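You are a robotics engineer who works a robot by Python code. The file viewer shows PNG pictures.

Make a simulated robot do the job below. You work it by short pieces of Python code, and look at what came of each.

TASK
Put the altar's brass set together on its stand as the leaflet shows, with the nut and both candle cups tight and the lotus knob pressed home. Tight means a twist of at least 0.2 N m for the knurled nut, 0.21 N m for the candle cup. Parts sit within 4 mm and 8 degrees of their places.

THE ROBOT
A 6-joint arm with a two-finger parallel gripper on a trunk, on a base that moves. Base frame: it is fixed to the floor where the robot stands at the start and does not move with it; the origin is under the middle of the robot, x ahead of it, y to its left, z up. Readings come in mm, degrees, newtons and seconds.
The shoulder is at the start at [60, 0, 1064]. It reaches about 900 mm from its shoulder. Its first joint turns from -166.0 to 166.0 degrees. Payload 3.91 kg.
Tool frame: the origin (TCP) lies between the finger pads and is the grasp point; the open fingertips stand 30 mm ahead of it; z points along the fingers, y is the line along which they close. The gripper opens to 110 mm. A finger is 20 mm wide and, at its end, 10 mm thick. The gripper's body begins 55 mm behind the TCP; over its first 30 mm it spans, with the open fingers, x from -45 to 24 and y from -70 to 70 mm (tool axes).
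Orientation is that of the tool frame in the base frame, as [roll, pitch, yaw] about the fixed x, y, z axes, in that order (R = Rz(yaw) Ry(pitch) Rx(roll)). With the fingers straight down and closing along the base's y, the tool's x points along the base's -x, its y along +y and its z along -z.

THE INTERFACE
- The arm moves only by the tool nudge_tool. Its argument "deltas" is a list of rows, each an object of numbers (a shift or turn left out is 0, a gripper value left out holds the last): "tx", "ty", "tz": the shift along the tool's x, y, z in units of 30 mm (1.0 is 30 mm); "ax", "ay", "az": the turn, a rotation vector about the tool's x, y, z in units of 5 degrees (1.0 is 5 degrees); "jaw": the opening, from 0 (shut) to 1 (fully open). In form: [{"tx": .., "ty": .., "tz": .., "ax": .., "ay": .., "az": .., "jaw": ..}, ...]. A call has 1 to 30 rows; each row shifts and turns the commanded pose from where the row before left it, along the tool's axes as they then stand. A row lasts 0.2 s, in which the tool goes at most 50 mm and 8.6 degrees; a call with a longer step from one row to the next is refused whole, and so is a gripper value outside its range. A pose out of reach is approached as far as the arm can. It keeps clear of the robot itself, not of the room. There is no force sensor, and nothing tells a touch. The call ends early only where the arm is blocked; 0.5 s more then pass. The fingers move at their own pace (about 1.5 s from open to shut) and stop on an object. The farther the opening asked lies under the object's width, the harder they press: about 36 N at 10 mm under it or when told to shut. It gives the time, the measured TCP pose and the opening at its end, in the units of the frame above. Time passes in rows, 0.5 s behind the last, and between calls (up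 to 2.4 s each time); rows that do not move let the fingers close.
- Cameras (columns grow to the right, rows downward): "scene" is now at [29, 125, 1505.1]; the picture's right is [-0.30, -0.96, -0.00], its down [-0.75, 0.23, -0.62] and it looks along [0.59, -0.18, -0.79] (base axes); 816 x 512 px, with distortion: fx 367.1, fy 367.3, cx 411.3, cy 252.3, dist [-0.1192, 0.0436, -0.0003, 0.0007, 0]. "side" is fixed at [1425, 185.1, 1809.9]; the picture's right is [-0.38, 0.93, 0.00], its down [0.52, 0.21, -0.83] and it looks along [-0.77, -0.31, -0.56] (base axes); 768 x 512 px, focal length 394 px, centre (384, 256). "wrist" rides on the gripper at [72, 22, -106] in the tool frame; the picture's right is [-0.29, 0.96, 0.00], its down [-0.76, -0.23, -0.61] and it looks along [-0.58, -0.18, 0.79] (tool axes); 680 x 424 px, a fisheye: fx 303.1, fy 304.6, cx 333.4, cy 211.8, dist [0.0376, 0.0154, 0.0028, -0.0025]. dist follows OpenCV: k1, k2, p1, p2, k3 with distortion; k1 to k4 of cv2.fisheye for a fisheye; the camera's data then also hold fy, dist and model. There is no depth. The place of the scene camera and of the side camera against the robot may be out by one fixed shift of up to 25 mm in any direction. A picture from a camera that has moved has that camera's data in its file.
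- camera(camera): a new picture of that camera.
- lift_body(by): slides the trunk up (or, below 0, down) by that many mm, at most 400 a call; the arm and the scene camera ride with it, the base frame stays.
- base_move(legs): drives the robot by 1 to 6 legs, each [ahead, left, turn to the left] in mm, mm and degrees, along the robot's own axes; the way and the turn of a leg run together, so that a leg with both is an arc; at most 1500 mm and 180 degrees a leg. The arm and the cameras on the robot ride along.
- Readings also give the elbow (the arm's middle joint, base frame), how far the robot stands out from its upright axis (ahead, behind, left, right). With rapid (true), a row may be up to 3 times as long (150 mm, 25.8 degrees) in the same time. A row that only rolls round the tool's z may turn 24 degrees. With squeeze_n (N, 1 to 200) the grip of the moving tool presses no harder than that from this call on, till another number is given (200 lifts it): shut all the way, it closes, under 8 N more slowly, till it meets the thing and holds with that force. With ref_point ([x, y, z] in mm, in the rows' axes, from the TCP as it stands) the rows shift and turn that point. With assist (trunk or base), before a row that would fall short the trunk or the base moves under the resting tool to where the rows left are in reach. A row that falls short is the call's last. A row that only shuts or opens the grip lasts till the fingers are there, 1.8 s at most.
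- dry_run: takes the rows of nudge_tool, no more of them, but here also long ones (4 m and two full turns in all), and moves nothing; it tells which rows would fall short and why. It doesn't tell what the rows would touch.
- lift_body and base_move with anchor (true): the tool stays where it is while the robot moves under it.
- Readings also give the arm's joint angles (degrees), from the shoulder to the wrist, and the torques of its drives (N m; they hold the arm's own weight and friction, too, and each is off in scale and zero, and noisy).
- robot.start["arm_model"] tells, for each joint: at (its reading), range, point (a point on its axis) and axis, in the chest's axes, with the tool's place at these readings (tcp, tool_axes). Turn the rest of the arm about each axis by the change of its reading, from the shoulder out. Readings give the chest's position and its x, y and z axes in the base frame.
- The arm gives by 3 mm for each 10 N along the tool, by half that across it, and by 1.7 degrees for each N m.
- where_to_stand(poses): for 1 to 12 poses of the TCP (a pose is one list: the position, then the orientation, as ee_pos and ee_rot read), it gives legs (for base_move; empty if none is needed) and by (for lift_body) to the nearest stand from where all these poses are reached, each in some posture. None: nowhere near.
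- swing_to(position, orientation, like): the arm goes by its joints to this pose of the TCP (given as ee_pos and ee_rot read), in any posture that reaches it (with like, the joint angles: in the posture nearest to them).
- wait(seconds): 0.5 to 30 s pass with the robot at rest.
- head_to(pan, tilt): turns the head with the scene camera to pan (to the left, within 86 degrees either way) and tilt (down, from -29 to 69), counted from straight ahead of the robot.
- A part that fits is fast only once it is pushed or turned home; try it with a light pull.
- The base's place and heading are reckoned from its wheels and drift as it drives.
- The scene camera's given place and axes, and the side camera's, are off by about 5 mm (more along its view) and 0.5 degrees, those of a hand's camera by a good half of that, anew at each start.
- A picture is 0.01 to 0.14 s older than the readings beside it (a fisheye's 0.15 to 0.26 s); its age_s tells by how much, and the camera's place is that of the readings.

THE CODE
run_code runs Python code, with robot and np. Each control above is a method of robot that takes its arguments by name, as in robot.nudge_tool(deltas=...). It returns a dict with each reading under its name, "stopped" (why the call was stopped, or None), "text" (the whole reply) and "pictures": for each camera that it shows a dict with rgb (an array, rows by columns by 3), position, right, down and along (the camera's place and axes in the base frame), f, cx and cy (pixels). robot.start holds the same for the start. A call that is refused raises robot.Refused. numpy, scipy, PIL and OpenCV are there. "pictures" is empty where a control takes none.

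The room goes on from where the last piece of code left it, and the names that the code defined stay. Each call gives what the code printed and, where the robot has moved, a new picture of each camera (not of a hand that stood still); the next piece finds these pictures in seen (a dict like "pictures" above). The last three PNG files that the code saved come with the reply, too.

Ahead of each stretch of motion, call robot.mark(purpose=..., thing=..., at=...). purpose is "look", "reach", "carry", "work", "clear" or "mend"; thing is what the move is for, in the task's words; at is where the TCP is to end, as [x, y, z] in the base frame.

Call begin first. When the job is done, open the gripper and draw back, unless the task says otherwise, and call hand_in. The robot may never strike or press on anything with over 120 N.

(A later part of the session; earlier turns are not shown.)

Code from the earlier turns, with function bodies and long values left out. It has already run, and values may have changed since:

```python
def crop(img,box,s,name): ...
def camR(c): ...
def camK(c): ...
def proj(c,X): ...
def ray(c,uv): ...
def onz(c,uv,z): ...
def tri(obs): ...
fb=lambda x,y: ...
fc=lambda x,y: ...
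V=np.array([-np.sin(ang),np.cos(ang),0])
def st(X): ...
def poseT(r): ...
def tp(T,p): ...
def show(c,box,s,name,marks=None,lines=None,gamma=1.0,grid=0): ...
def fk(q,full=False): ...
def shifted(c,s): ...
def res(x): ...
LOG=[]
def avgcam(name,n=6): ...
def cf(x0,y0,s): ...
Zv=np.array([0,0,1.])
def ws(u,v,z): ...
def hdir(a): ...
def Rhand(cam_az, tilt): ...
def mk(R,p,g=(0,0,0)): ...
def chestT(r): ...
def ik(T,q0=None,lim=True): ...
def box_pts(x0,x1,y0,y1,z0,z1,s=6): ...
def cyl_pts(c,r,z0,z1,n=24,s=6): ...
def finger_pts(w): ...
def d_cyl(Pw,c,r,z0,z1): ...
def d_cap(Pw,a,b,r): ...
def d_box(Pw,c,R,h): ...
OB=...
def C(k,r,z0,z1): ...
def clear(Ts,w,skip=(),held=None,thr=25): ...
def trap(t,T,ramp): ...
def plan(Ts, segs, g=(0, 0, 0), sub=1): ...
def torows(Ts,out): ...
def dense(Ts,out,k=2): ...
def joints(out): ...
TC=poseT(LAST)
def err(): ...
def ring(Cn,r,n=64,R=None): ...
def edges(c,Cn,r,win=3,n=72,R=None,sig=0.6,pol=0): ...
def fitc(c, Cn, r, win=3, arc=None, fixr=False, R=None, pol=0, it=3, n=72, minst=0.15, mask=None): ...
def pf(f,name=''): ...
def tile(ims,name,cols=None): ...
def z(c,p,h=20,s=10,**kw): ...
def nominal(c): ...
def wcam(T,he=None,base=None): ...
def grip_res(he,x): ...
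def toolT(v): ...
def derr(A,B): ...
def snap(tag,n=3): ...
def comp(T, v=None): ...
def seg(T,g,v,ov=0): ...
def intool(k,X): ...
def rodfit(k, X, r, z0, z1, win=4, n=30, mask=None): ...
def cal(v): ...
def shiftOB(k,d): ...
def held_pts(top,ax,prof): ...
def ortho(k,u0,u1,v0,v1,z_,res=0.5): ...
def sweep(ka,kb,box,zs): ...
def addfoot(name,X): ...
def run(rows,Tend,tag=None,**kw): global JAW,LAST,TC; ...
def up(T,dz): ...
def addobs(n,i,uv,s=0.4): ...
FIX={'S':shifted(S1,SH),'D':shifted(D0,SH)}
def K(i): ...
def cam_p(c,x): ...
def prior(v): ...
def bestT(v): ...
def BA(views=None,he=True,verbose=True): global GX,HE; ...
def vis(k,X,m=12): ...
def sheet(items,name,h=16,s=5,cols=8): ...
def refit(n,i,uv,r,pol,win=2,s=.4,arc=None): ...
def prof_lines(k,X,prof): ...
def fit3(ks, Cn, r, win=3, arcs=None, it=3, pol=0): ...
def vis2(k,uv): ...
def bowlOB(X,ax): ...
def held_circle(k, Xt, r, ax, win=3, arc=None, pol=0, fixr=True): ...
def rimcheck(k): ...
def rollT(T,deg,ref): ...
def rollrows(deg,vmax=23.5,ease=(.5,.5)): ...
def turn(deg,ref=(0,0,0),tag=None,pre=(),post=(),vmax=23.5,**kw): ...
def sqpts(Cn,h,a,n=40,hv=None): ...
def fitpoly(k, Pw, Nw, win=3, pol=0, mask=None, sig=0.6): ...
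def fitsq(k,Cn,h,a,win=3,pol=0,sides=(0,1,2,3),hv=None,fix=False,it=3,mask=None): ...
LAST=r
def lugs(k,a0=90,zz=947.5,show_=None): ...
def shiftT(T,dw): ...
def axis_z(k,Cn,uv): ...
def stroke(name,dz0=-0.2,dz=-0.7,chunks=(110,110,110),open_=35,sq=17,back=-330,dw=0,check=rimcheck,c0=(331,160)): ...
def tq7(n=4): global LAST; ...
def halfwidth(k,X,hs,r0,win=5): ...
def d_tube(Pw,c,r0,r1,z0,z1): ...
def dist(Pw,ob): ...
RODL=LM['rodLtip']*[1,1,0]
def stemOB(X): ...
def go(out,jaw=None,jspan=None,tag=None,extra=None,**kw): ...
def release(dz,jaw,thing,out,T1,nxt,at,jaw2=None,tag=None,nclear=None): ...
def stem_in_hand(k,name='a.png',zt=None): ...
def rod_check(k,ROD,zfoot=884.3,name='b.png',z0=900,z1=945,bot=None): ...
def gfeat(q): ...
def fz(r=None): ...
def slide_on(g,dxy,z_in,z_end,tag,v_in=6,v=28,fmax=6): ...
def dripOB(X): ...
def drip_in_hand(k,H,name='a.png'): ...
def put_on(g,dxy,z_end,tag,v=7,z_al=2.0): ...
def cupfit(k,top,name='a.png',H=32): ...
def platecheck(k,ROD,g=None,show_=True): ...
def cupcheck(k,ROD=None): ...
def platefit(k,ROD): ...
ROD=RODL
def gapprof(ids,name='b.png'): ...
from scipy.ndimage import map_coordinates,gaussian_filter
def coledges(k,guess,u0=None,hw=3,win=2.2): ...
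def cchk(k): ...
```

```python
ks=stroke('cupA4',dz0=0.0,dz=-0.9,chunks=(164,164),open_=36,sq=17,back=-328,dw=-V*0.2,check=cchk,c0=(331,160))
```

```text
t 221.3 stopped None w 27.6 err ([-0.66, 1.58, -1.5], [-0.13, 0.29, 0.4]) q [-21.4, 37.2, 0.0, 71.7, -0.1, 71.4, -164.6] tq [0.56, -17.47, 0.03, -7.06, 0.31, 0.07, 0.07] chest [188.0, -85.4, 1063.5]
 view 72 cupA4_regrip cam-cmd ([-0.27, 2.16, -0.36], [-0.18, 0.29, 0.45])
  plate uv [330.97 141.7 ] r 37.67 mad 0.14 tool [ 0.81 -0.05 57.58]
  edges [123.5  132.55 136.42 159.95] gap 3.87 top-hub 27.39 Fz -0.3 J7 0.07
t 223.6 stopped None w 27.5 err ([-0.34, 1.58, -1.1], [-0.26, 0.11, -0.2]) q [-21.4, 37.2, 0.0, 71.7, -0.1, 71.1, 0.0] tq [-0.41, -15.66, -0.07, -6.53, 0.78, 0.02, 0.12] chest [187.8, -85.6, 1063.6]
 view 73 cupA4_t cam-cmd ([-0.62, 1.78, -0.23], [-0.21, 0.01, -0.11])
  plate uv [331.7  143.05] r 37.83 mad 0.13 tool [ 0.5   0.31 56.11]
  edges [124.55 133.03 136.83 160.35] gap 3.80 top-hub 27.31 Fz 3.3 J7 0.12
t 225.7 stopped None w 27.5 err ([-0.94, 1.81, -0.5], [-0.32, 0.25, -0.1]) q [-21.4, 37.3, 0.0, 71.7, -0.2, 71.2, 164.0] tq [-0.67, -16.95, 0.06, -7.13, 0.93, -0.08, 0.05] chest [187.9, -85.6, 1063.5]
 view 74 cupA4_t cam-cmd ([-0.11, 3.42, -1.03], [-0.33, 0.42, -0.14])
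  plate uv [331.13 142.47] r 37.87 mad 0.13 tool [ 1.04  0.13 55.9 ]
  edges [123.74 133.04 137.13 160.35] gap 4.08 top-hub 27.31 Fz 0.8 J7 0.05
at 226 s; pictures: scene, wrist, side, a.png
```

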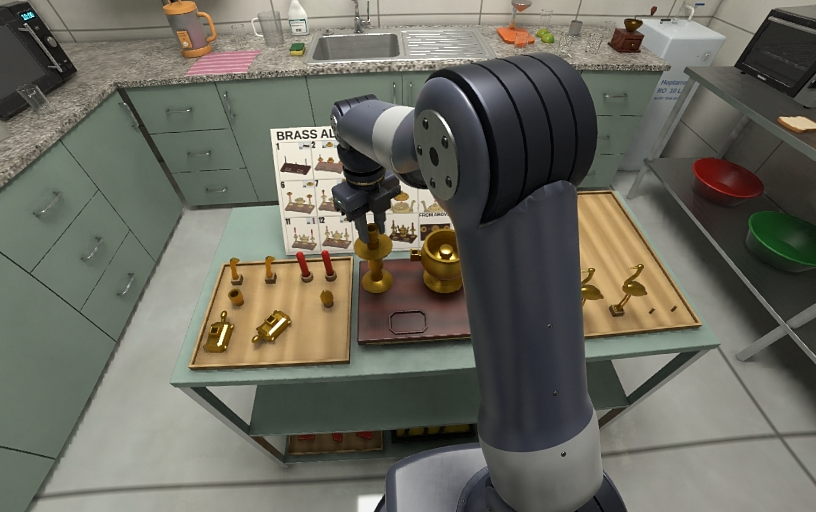

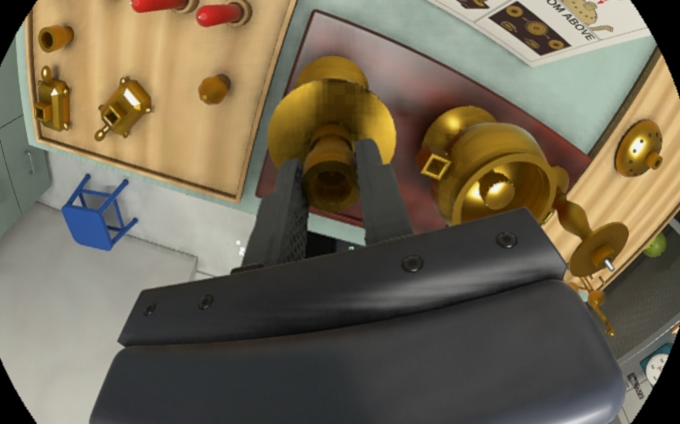

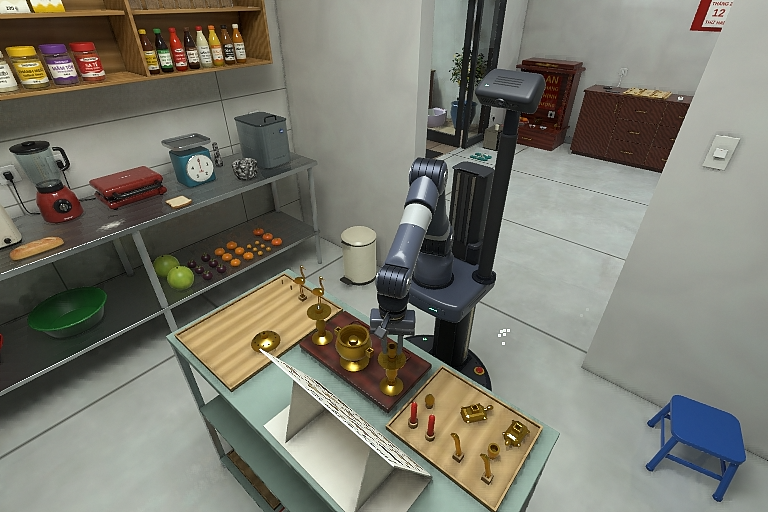

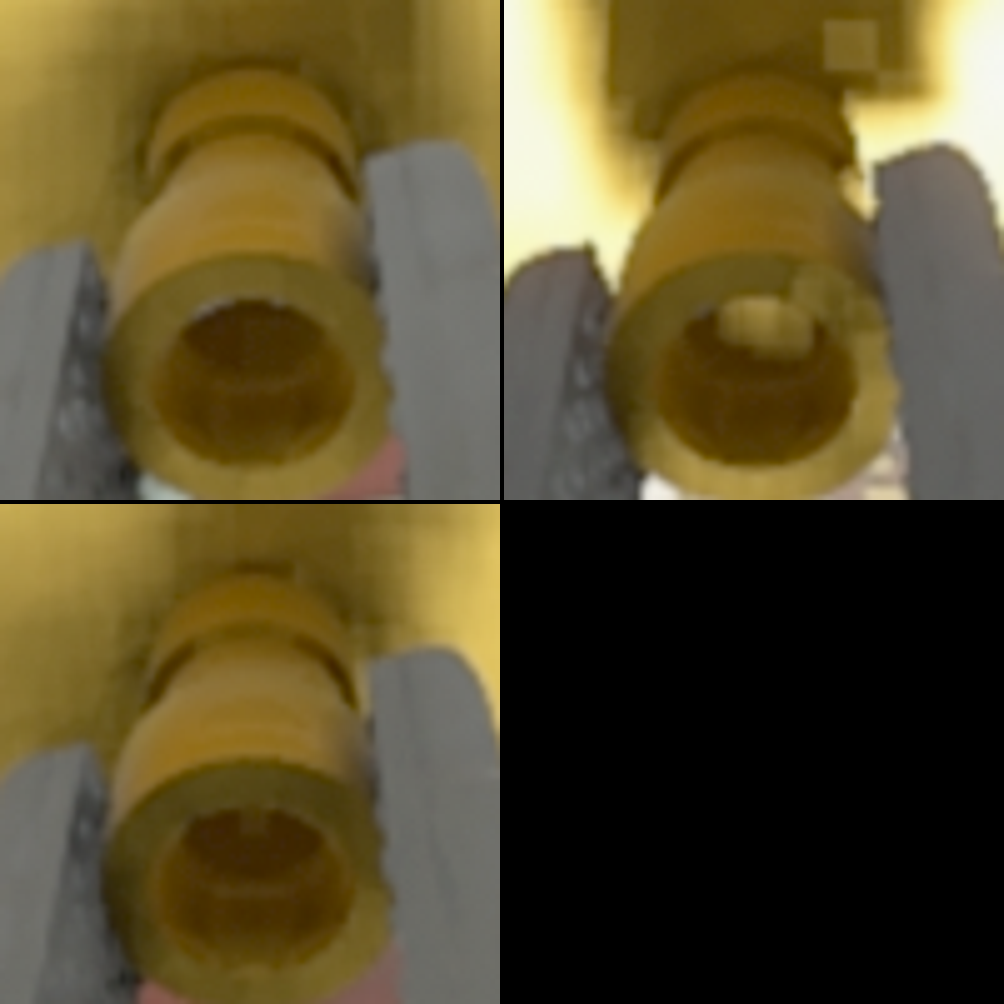

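```python
ks=stroke('cupA5',dz0=0.3,dz=-0.6,chunks=(140,60,60,68),open_=36,sq=17,back=-328,dw=-V*0.2,check=cchk,c0=(331,160))
```

```text
t 230.9 stopped None w 27.6 err ([-1.16, 2.04, -1.0], [-0.32, 0.17, 0.1]) q [-21.4, 37.2, 0.0, 71.9, -0.2, 71.1, -164.3] tq [0.54, -17.59, -0.02, -6.77, 0.21, 0.13, 0.14] chest [188.0, -85.4, 1063.5]
 view 75 cupA5_regrip cam-cmd ([-0.16, 2.56, -0.68], [-0.37, 0.24, 0.17])
  plate uv [330.81 142.66] r 37.80 mad 0.12 tool [ 0.73 -0.16 56.46]
  edges [123.94 132.91 136.54 160.12] gap 3.63 top-hub 27.20 Fz -0.5 J7 0.14
t 233.0 stopped None w 27.5 err ([-0.84, 2.04, -0.7], [-0.22, 0.21, 0.2]) q [-21.4, 37.3, 0.0, 71.7, -0.1, 71.2, -24.4] tq [0.74, -17.5, -0.1, -7.05, 0.32, 0.1, 0.28] chest [187.9, -85.4, 1063.6]
 view 76 cupA5_t cam-cmd ([0.04, 2.77, -0.31], [-0.08, 0.14, 0.16])
  plate uv [331.59 144.48] r 37.92 mad 0.15 tool [-0.08  0.07 55.48]
  edges [125.64 134.2  137.72 161.41] gap 3.52 top-hub 27.21 Fz -0.3 J7 0.28
at 233 s; pictures: scene, wrist, side, a.png
```

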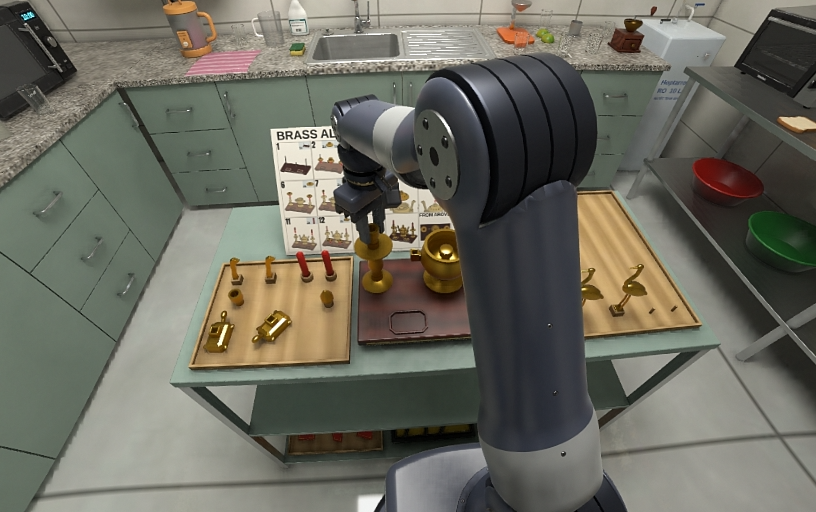

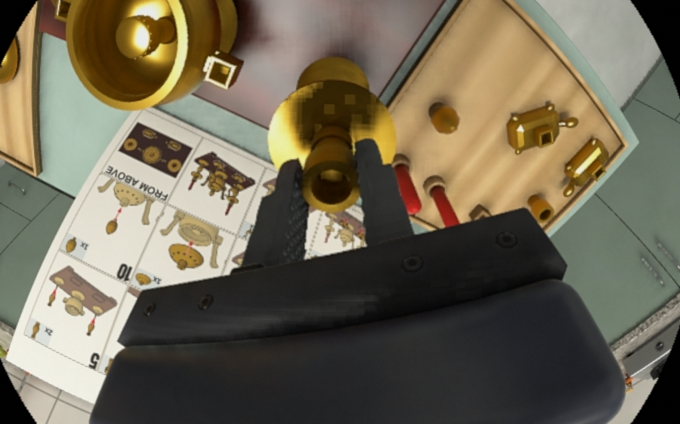

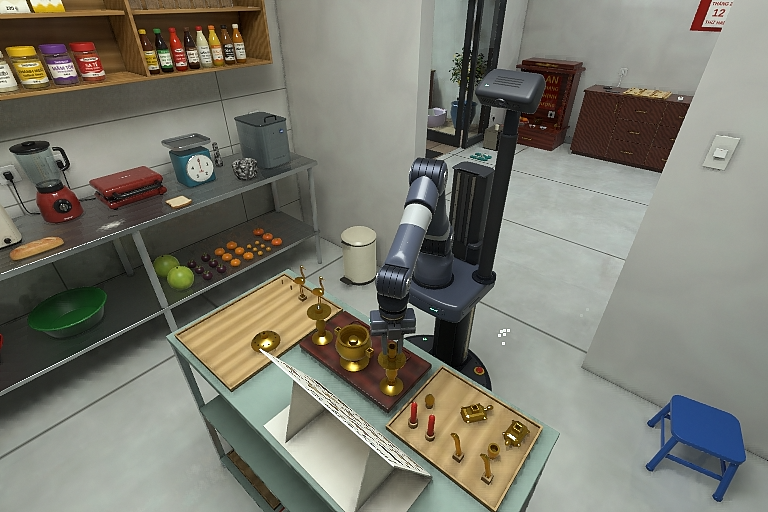

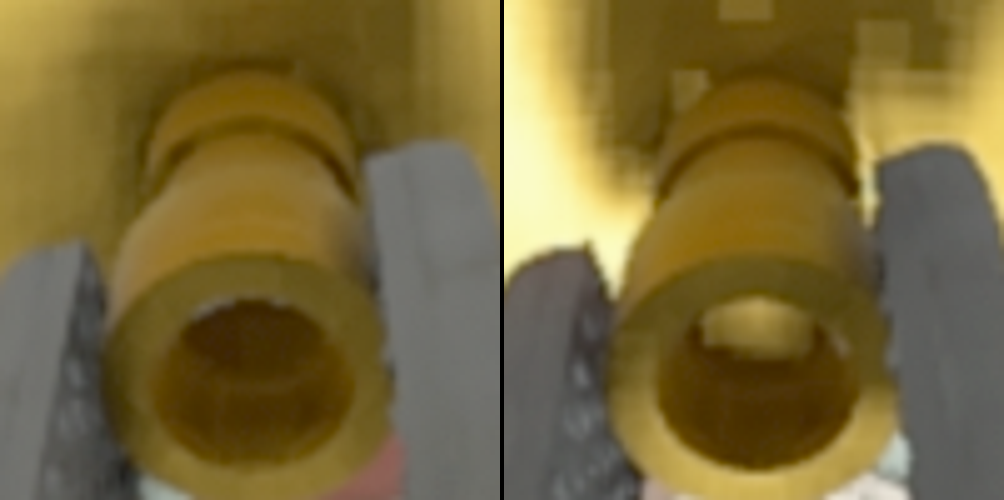

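```python
k=turn(20,pre=[{'jaw':0},{}],vmax=6,post=[{},{}],tag='cupA_tight',squeeze_n=34); cchk(k)
```

```text
t 234.9 stopped None w 27.1 err ([-0.94, 2.01, -0.7], [-0.04, 0.31, 0.4]) q [-21.4, 37.2, 0.0, 71.9, 0.0, 71.0, -4.8] tq [0.79, -17.25, -0.11, -7.01, 0.26, 0.2, 0.31] chest [188.0, -85.3, 1063.5]
 view 77 cupA_tight cam-cmd ([-1.15, 2.66, -1.18], [-0.15, 0.04, 0.46])
  plate uv [331.8  144.25] r 37.93 mad 0.11 tool [ 0.12  0.26 55.26]
  edges [125.47 134.1  137.73 161.19] gap 3.62 top-hub 27.08 Fz 0.1 J7 0.31
at 235 s; pictures: scene, wrist, side
```

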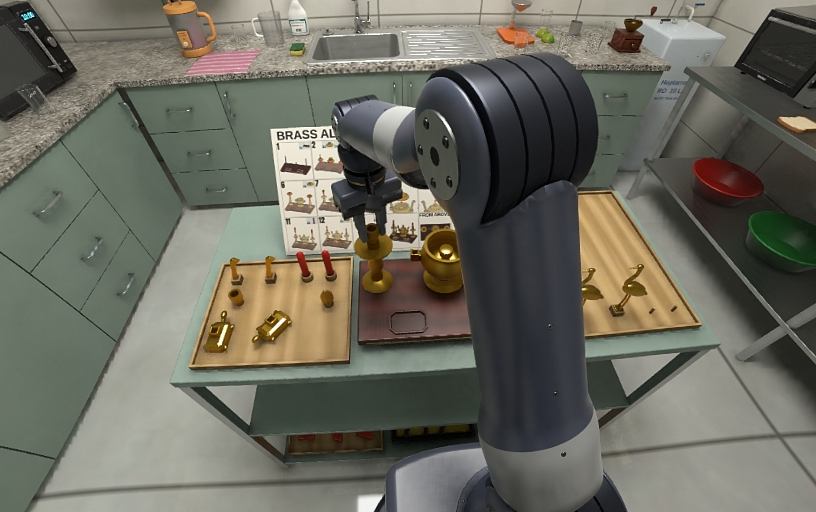

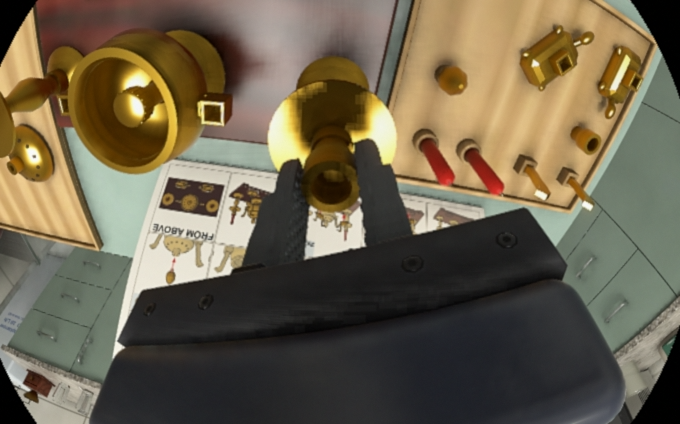

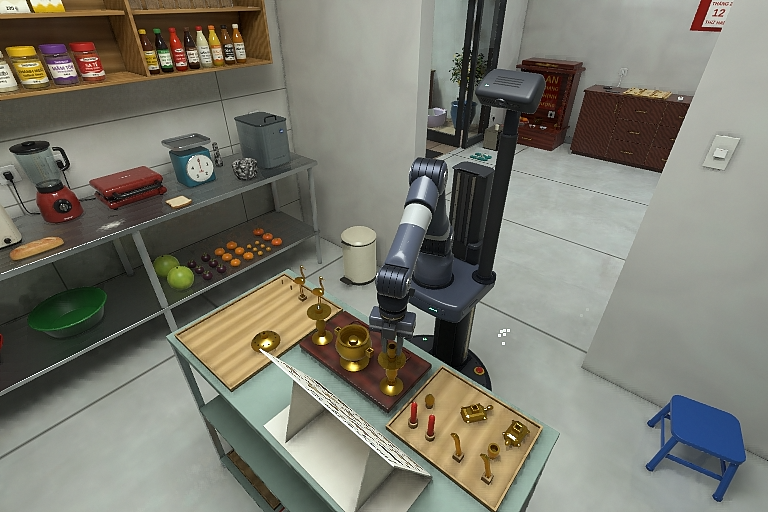

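```python
for T,r in LOG:
    if 90<r['time_s']<140 or r['time_s']>225: print(r['time_s'],r['width'],r['joint angles'][6],r['joint torques'][6])
r=robot.camera(camera='scene'); print([k_ for k_ in r.keys()]); print(r['text'][:600])
```

```text
91.2 26.4 -0.5 0.13
93.5 26.4 164.5 0.12
98.7 26.4 -165.5 0.07
100.6 26.4 -55.3 0.05
102.4 26.4 54.8 0.15
104.1 26.4 164.7 0.09
109.4 26.4 -165.5 0.18
111.3 26.4 -55.3 0.11
113.0 26.4 54.5 0.06
114.7 26.4 164.7 0.15
120.0 26.4 -165.4 0.17
122.0 26.4 -55.4 0.19
123.7 26.2 54.6 0.3
125.3 25.4 80.1 0.55
125.8 35.6 80.7 0.14
130.6 43.3 -9.0 0.13
132.8 22.9 3.5 0.09
136.4 22.8 40.2 0.06
137.8 22.8 40.1 0.14
139.7 22.8 40.2 0.08
225.7 27.5 164.0 0.05
230.9 27.6 -164.3 0.14
233.0 27.5 -24.4 0.28
234.9 27.1 -4.8 0.31
['stopped', 'text', 'taken', 'pictures']
taken
at 235 s; pictures: none, as the robot has not moved
```

```python
k=turn(24,vmax=6,post=[{},{}],tag='cupA_tight2'); cchk(k)
def tq7(n=2):
    v=[LAST['joint torques'][6]]+[robot.wait(seconds=0.5)['joint torques'][6] for _ in range(n)]; print('J7',v,np.mean(v).round(3)); return np.mean(v)
if LAST['joint torques'][6]<0.46: tq7(2)
```

```text
t 236.4 stopped None w 27.1 err ([-0.94, 2.01, -0.7], [-0.21, 0.19, 0.8]) q [-21.3, 37.3, 0.0, 71.9, 0.0, 71.0, 19.0] tq [0.56, -17.45, 0.06, -7.06, 0.51, 0.14, 0.34] chest [188.0, -85.4, 1063.5]
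 view 78 cupA_tight2 cam-cmd ([0.02, 2.7, 0.15], [-0.12, 0.15, 0.71])
  plate uv [331.89 144.09] r 38.10 mad 0.09 tool [ 0.39  0.4  54.83]
  edges [125.55 134.12 137.81 161.09] gap 3.69 top-hub 26.97 Fz -0.2 J7 0.34
J7 [0.34, 0.33, 0.13] 0.267
at 237 s; pictures: scene, wrist, side
```

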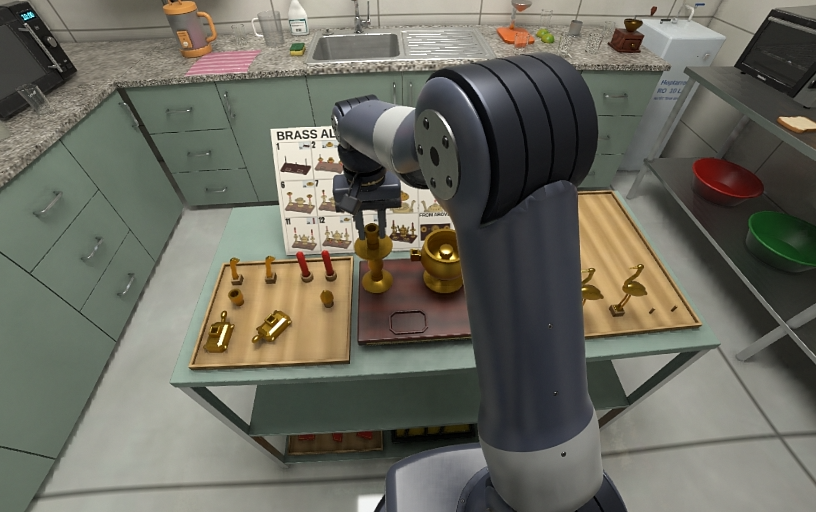

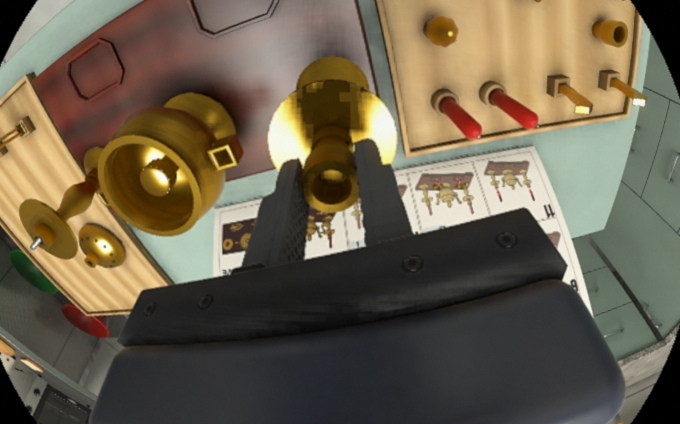

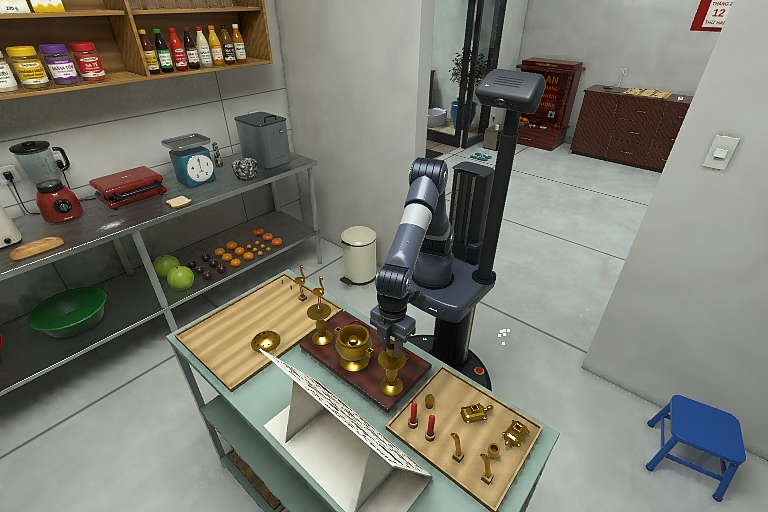

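```python
turn(20,vmax=6,pre=[{'jaw':0}],squeeze_n=200)
for _ in range(2):
    r=robot.wait(seconds=0.5); print(r['time_s'],r['width'],r['joint angles'][6],r['joint torques'][6],r['ee_rot'])
print(LAST['ee_rot'])
k=snap('cupA_tight3')
tile([z(K(i),(331,180),38,9,gamma=.6,grid=0) for i in (76,77,78,79)],'a.png',2)
```

```text
t 238.9 stopped None w 27.1 err ([-1.04, 1.97, -0.7], [-0.04, 0.22, 1.0]) q [-21.3, 37.3, 0.0, 71.8, 0.1, 71.0, 38.6] tq [0.89, -17.27, -0.07, -7.02, 0.35, 0.15, 0.48] chest [188.0, -85.3, 1063.5]
239.4 27.1 38.9 0.3 [-179.9, -0.2, 144.8]
239.9 27.1 39.0 0.36 [-179.8, -0.3, 144.6]
[-179.9, -0.2, 145.0]
 view 79 cupA_tight3 cam-cmd ([0.17, 2.8, -0.67], [-0.09, 0.13, 0.53])
at 240 s; pictures: scene, wrist, side, a.png
```

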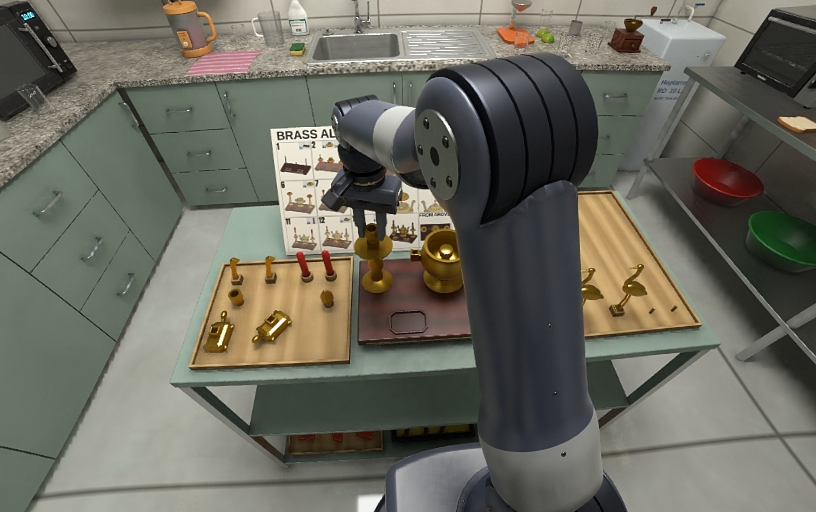

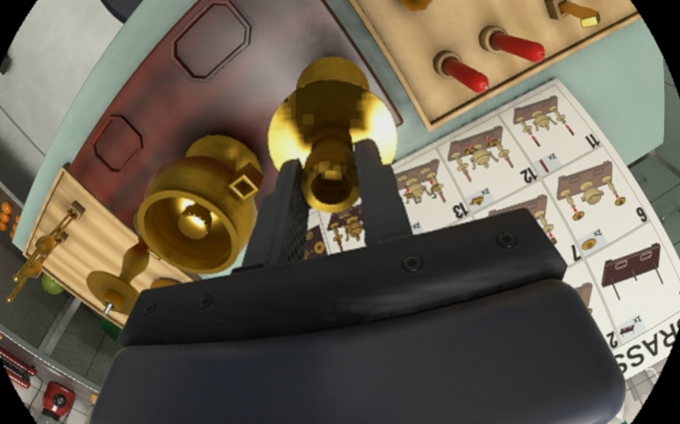

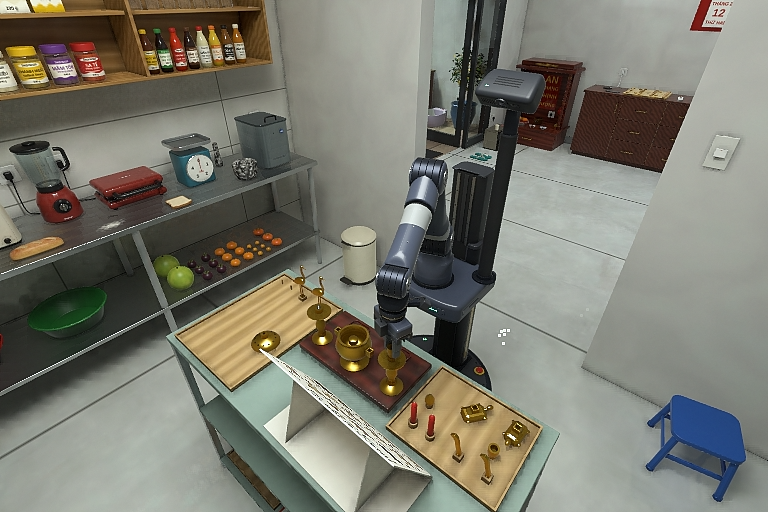

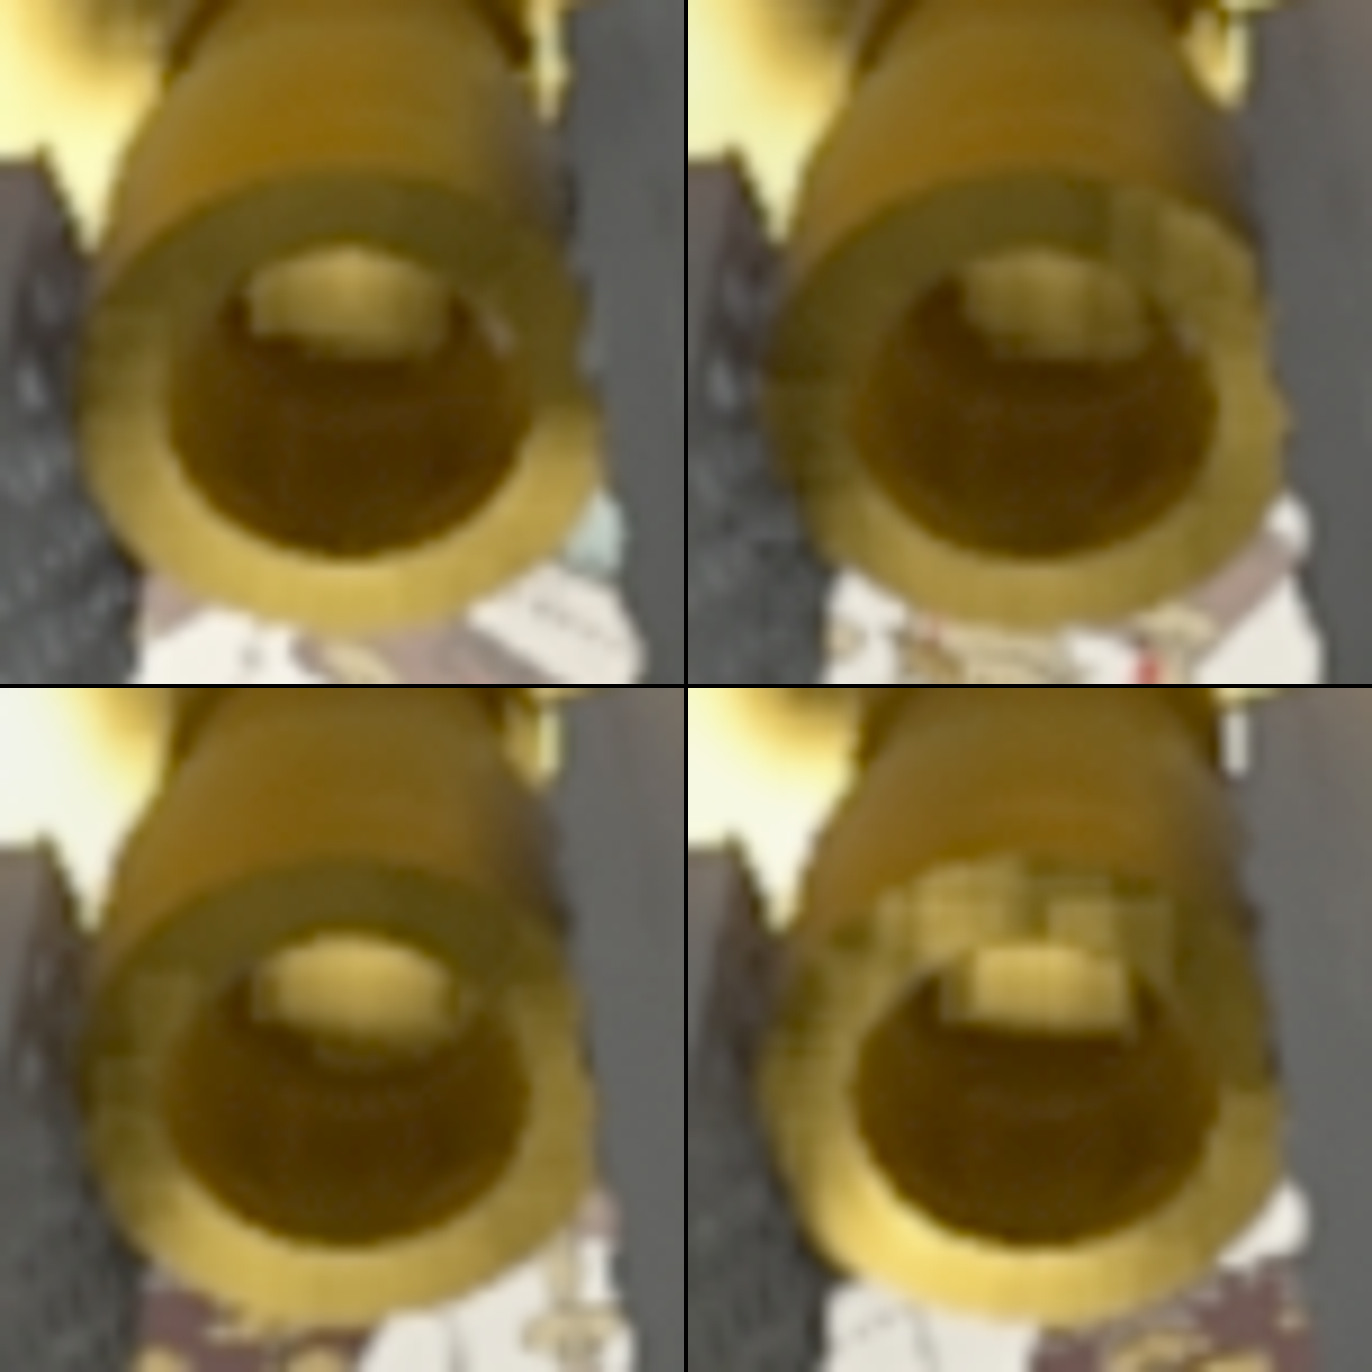

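```python
OB['cupL']=[('cyl',RODL*[1,1,0],13.8,984,1019.5)]
CB=ws(-18.2,458,863)
ims=[];obs=[]
for i in (62,63,64,65,67,69,76,77,78):
    kk=K(i); p=proj(kk,CB)[0]
    try:
        f=fitc(kk,CB,9.1,win=3,pol=1); g=fitc(kk,f['C'],13.7,win=2)
        print(i,p.round(1),f['uv'].round(1),st(f['C']),'r %.2f mad %.2f'%(f['r'],f['mad']),st(g['C']),'r %.2f mad %.2f'%(g['r'],g['mad']))
        ims.append(z(kk,p,24,8,lines=[f['line'],g['line']],gamma=.7)); obs.append((kk,f['uv']))
    except Exception as e: print(i,e)
tile(ims,'a.png',3)
X,res=tri(obs); print(st(X),res)
```

```text
62 [48.2 96.6] [50.6 95.2] [-18.22 454.99 863.  ] r 10.52 mad 0.34 [-18.33 456.86 863.  ] r 13.42 mad 0.44
63 [ -5.2 129. ] [ -3.6 127.6] [-18.08 455.45 863.  ] r 9.02 mad 0.06 [-17.77 455.44 863.  ] r 14.14 mad 0.15
64 [108.9 162.5] [109.4 161.8] [-17.55 456.44 863.  ] r 8.56 mad 0.15 [-17.32 455.94 863.  ] r 13.61 mad 0.13
65 [ 93.6 176.4] [ 94.6 176.1] [-18.22 455.86 863.  ] r 8.61 mad 0.12 [-18.23 455.75 863.  ] r 13.60 mad 0.12
67 [48.4 39.5] [48.4 38.9] [-17.61 458.08 863.  ] r 11.24 mad 0.32 [-17.17 455.47 863.  ] r 13.60 mad 0.10
69 [45.8 38.2] [45.7 37.7] [-17.77 458.26 863.  ] r 11.28 mad 0.48 [-17.31 455.39 863.  ] r 13.72 mad 0.12
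76 [547.7 212.8] [546.4 213.2] [-16.66 456.6  863.  ] r 10.93 mad 0.54 [-16.68 456.66 863.  ] r 10.94 mad 0.50
77 [594.2 143.7] [592.3 144.2] [-16.71 455.32 863.  ] r 8.67 mad 0.13 [-16.7  454.91 863.  ] r 13.80 mad 0.09
78 [621.   34.3] [620.3  33.8] [-18.72 456.88 863.  ] r 11.20 mad 0.38 [-17.03 454.69 863.  ] r 13.67 mad 0.08
[-17.69 456.92 862.62] [1.1, 0.5, 0.1, 0.8, 1.1, 1.2, 1.1, 1.4, 1.0]
at 240 s; pictures: a.png
```

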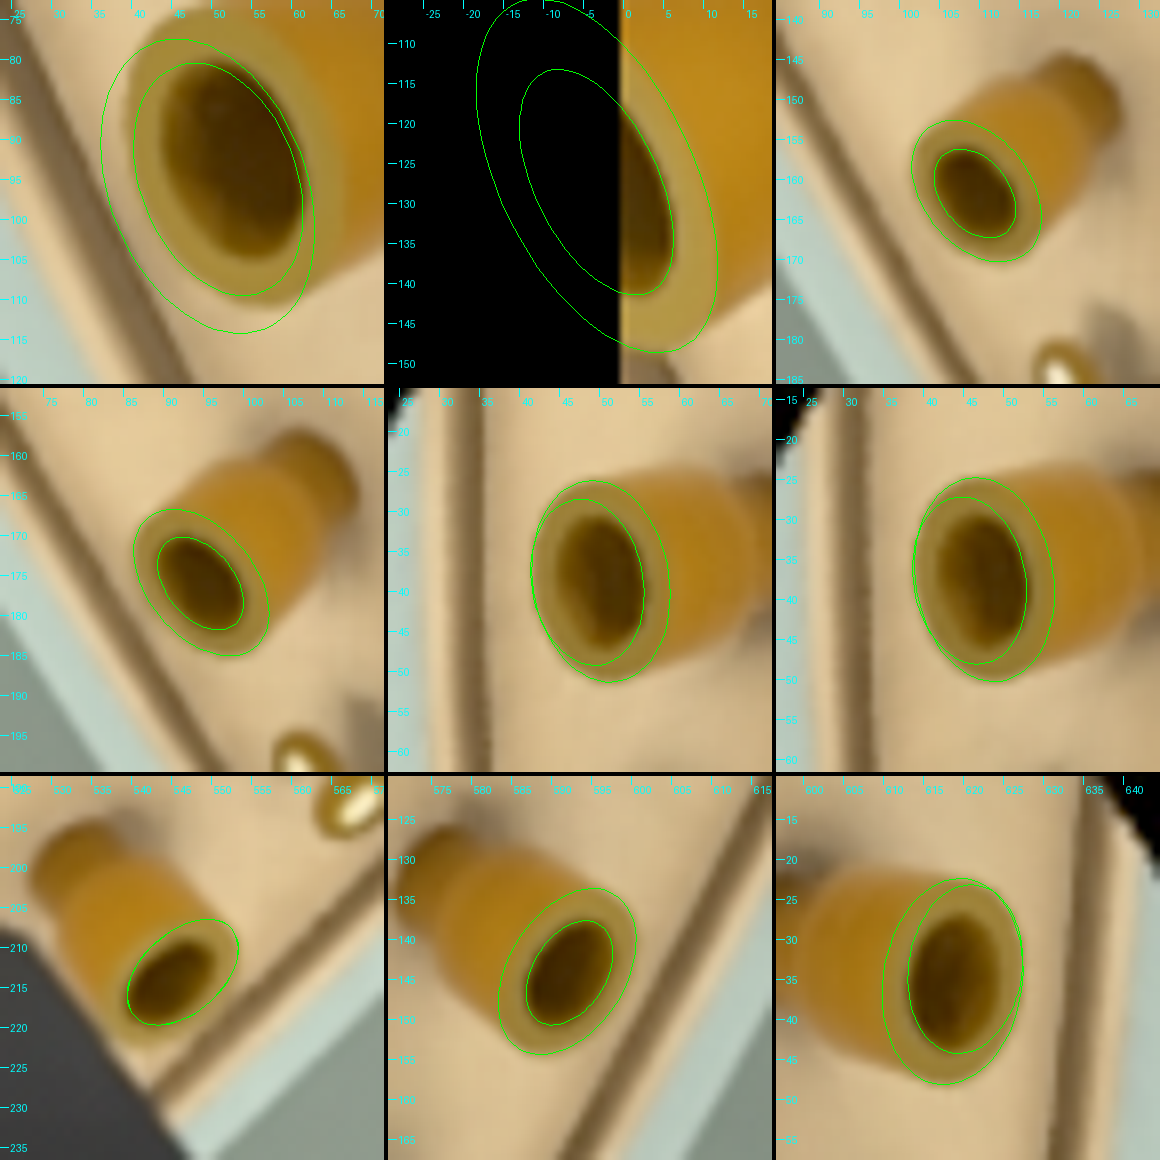

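```python
HC=np.array([0,0,11.]); CB=ws(-17.5,455.6,863); RB=Rhand(195,0)
p0=tp(TC,HC)[0]
outB=plan(TC,[(p0+Zv*28,None,20,0),(CB*[1,1,0]+Zv*(p0[2]+28),RB,42,1.2),(CB+Zv*14,None,40,5.0),(CB,None,8,1.8)],HC)
print(len(outB)); print(clear(dense(TC,outB),42,thr=22)); print(joints(outB))
for T in outB: print(st(tp(T,HC)[0]))
print(robot.dry_run(deltas=torows(TC,outB))['text'][:500])
```

```text
17
{('fing', 'rodL'): (17.8, 0), ('fing', 'dripL'): (19.2, 0), ('fing', 'cupL'): (5.5, 4), ('fing', 'cupB'): (4.9, 33), ('fing', 't2'): (16.8, 29), ('fing', 'table'): (17.0, 33), ('body', 'h2'): (20.8, 33)}
('qmin', array([-47.63,  35.61,   0.  ,  25.21,   0.02,  71.64,  32.98]), 'qmax', array([-21.16,  75.97,   0.  ,  71.8 ,   0.06,  84.92,  39.53]), 'end', array([-47.63,  75.97,   0.  ,  26.33,   0.02,  77.62,  32.98]), 'step', array([3.56, 6.37, 0.  , 6.23, 0.04, 2.29, 1.27]))
[   2.65  143.86 1023.43]
[   2.63  144.08 1038.17]
[   2.06  152.93 1045.72]
[   0.65  174.77 1045.9 ]
[  -1.55  208.83 1045.9 ]
[  -3.93  245.71 1045.9 ]
[  -6.32  282.6  1045.9 ]
[  -8.7   319.48 1043.88]
[ -11.09  356.37 1030.61]
[ -13.47  393.25 1004.95]
[-15.63 426.67 970.2 ]
[-16.98 447.59 935.  ]
[-17.49 455.52 903.5 ]
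[-17.5  455.6  882.38]
[-17.5  455.6  870.11]
[-17.5  455.6  864.77]
[-17.5 455.6 863. ]
every row is in reach
at 240 s; pictures: scene, wrist, side
```

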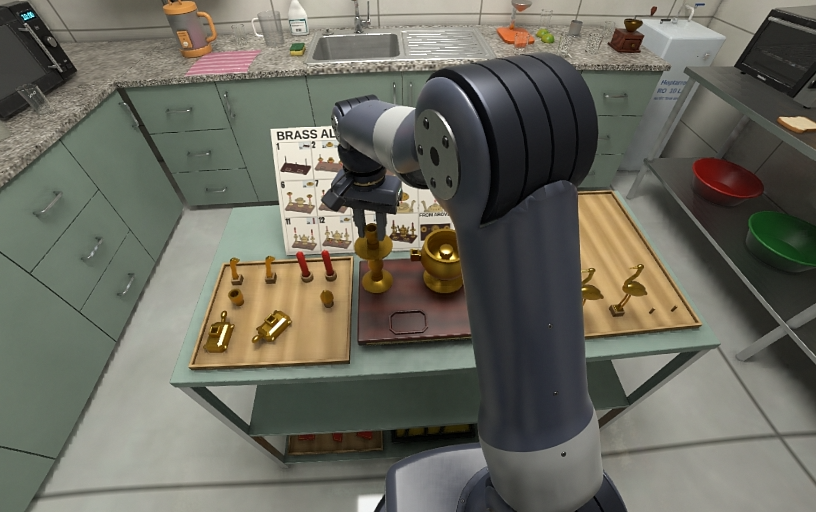

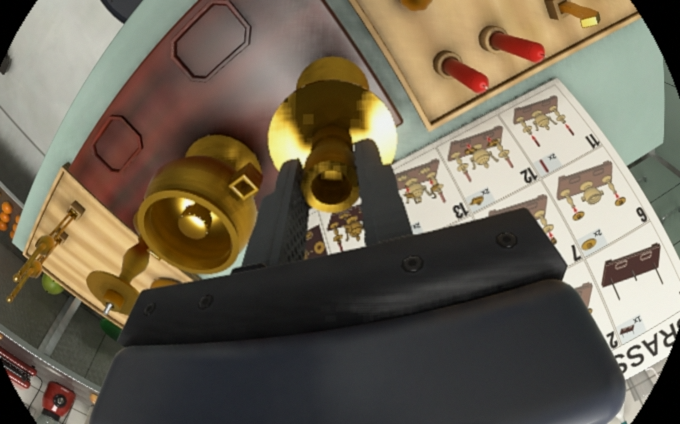

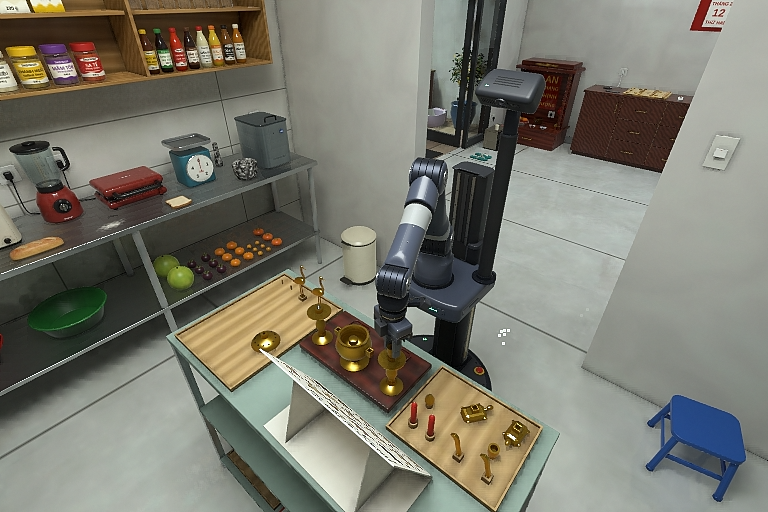

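```python
outB=plan(TC,[(p0+Zv*32,None,20,0),(CB*[1,1,0]+Zv*(p0[2]+32),RB,42,1.2),(CB+Zv*34,None,40,4.6)],HC)
print(len(outB),clear(dense(TC,outB),42,thr=15))
k=release(0,42,'candle cup',outB,TC,'candle cup',mk(RB,CB,HC)[:3,3],tag='cupB_pre')
f1=fitc(k,CB,13.7,win=4);f2=fitc(k,CB,9.1,win=4,pol=1)
for f,n in((f1,'top'),(f2,'hole')): print(n,intool(k,f['C']),st(f['C']),'r %.2f mad %.2f n %d'%(f['r'],f['mad'],f['n']),f['uv'].round(1))
print(derr(k['T'],TC))
tile([z(k,proj(k,CB-Zv*10)[0],50,8,lines=[f1['line'],f2['line']],gamma=.7)],'a.png')
```

```text
15 {('fing', 'cupL'): (5.8, 0)}
t 240.4 stopped None w 41.8 err ([-1.26, 2.01, -0.4], [-0.22, 0.28, 0.1]) q [-21.3, 37.3, 0.0, 71.8, 0.1, 71.1, 39.5] tq [0.65, -16.98, -0.02, -7.34, 0.16, 0.07, 0.12] chest [187.9, -85.3, 1063.6]
t 244.1 stopped None w 41.8 err ([-1.36, 0.49, -3.2], [0.1, 0.03, -0.1]) q [-47.6, 73.7, 0.0, 25.4, 0.2, 80.8, 33.0] tq [0.98, -24.86, 0.08, -7.83, 0.21, 0.06, 0.05] chest [186.8, -83.8, 1063.0]
 view 80 cupB_pre cam-cmd ([-2.4, 2.46, -3.18], [0.08, 0.14, -0.07])
numpy/_core/fromnumeric.py:3860: RuntimeWarning: Mean of empty slice.
  return _methods._mean(a, axis=axis, dtype=dtype,
numpy/_core/_methods.py:144: RuntimeWarning: invalid value encountered in scalar divide
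  ret = ret.dtype.type(ret / rcount)
top [-7.23 -3.06 43.96] [-10.33 454.83 863.  ] r 8.64 mad 0.16 n 15 [329.9 165.8]
hole [-0.49 -0.47 43.97] [-17.5 455.6 863. ] r 9.10 mad nan n 0 [330.8 154.2]
([-0.53, 0.26, -1.03], [0.09, 0.08, -0.08])
at 244 s; pictures: scene, wrist, side, a.png
```

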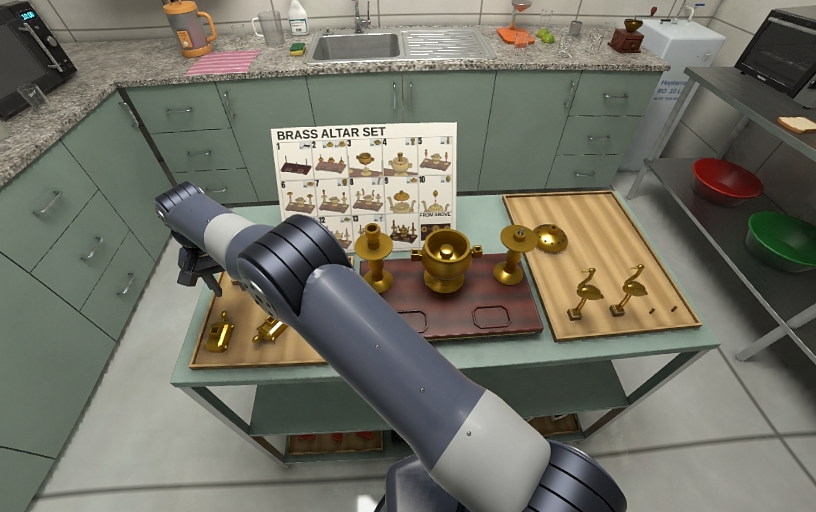

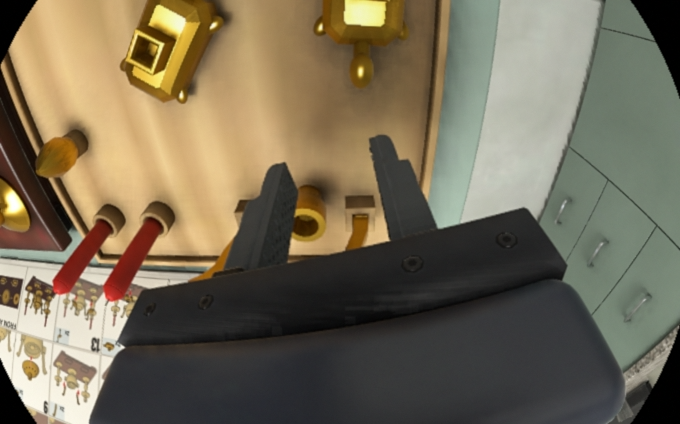

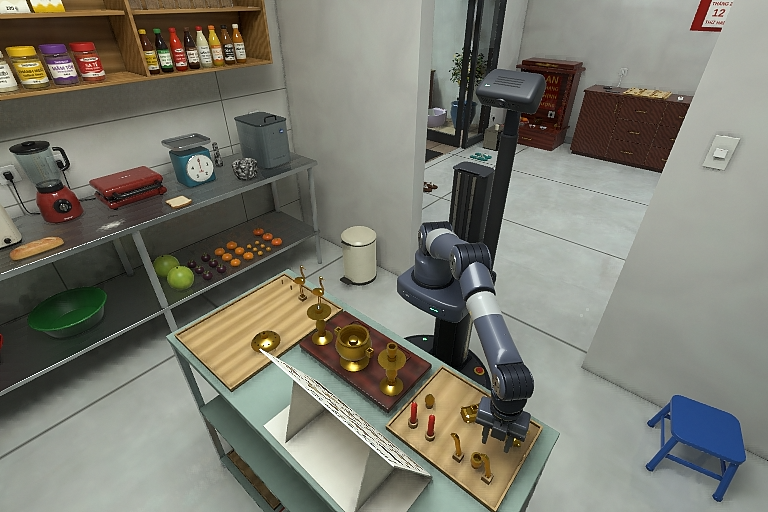

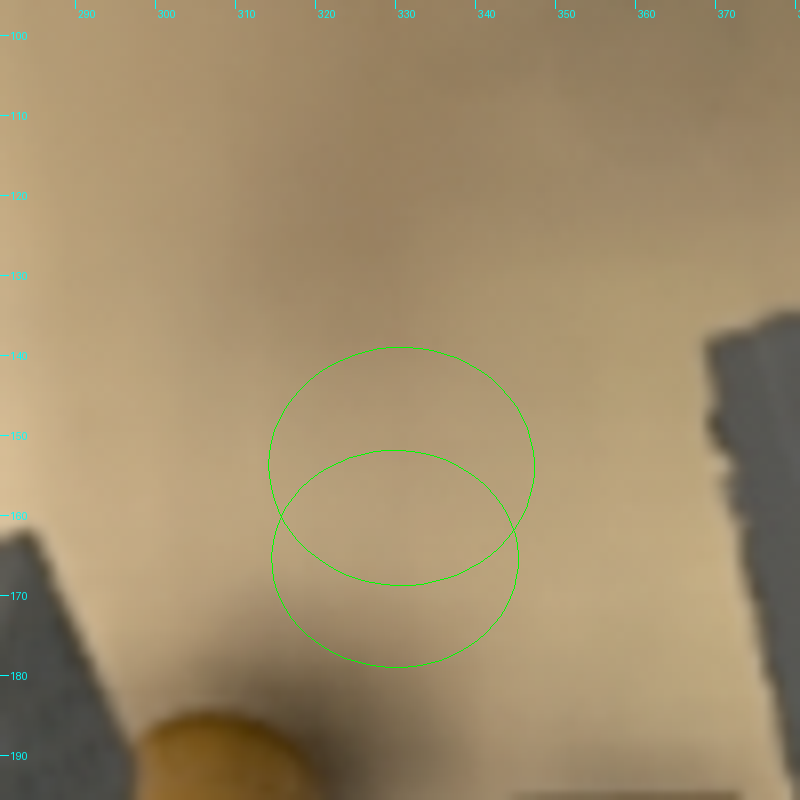

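```python
X=onz(k,(306,224),863); print(st(X))
f1=fitc(k,X,13.7,win=4,arc=[(-100,100)]);f2=fitc(k,X,9.1,win=4,pol=1,arc=[(-110,110)])
for f,n in((f1,'top'),(f2,'hole')): print(n,intool(k,f['C']),st(f['C']),'r %.2f mad %.2f n %d'%(f['r'],f['mad'],f['n']),f['uv'].round(1))
tile([z(k,(315,215),70,7,lines=[f1['line'],f2['line']],gamma=.7)],'a.png')
sd=robot.camera(camera='side')['pictures']['side']
print(FIX['D'].keys())
D0=FIX['D']
tile([z(D0,(480,445),60,7,gamma=.8),z(dict(D0,rgb=sd['rgb']),(480,445),60,7,gamma=.8)],'b.png')
print(LAST['text'])
```

```text
[ 31.12 437.56 863.  ]
top [-43.45 -31.95  43.87] [ 32.11 436.24 863.  ] r 13.84 mad 0.08 n 39 [304.1 225.2]
hole [-43.59 -32.27  43.87] [ 32.34 435.96 863.  ] r 9.10 mad 0.07 n 42 [303.7 225.5]
dict_keys(['position', 'right', 'down', 'along', 'f', 'cx', 'cy', 'age_s', 'rgb'])
time_s: 244.1
ee_pos: [822.3, 231.3, 904.8]
ee_rot: [179.9, 0.0, 176.9]
width: 41.8
joint angles: [-47.6, 73.7, 0.0, 25.4, 0.2, 80.8, 33.0]
joint torques: [0.98, -24.86, 0.08, -7.83, 0.21, 0.06, 0.05]
elbow: [538.8, 67.2, 1191.7]
joints allow a turn about the tool's z of: [140.0, -200.0]
trunk travel left (down, up): [-504.0, 86.0]
robot x, y, heading: [186.2, -85.6, -17.9]
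stands out: [566.0, 296.0, 556.0, 296.0]
chest position: [186.8, -83.8, 1063.0]
chest axes: [[0.953, -0.303, -0.0009], [0.303, 0.953, -0.0017], [0.0013, 0.0014, 1.0]]
head pan, tilt: [-4.0, 48.0]
at 244 s; pictures: a.png, b.png
```

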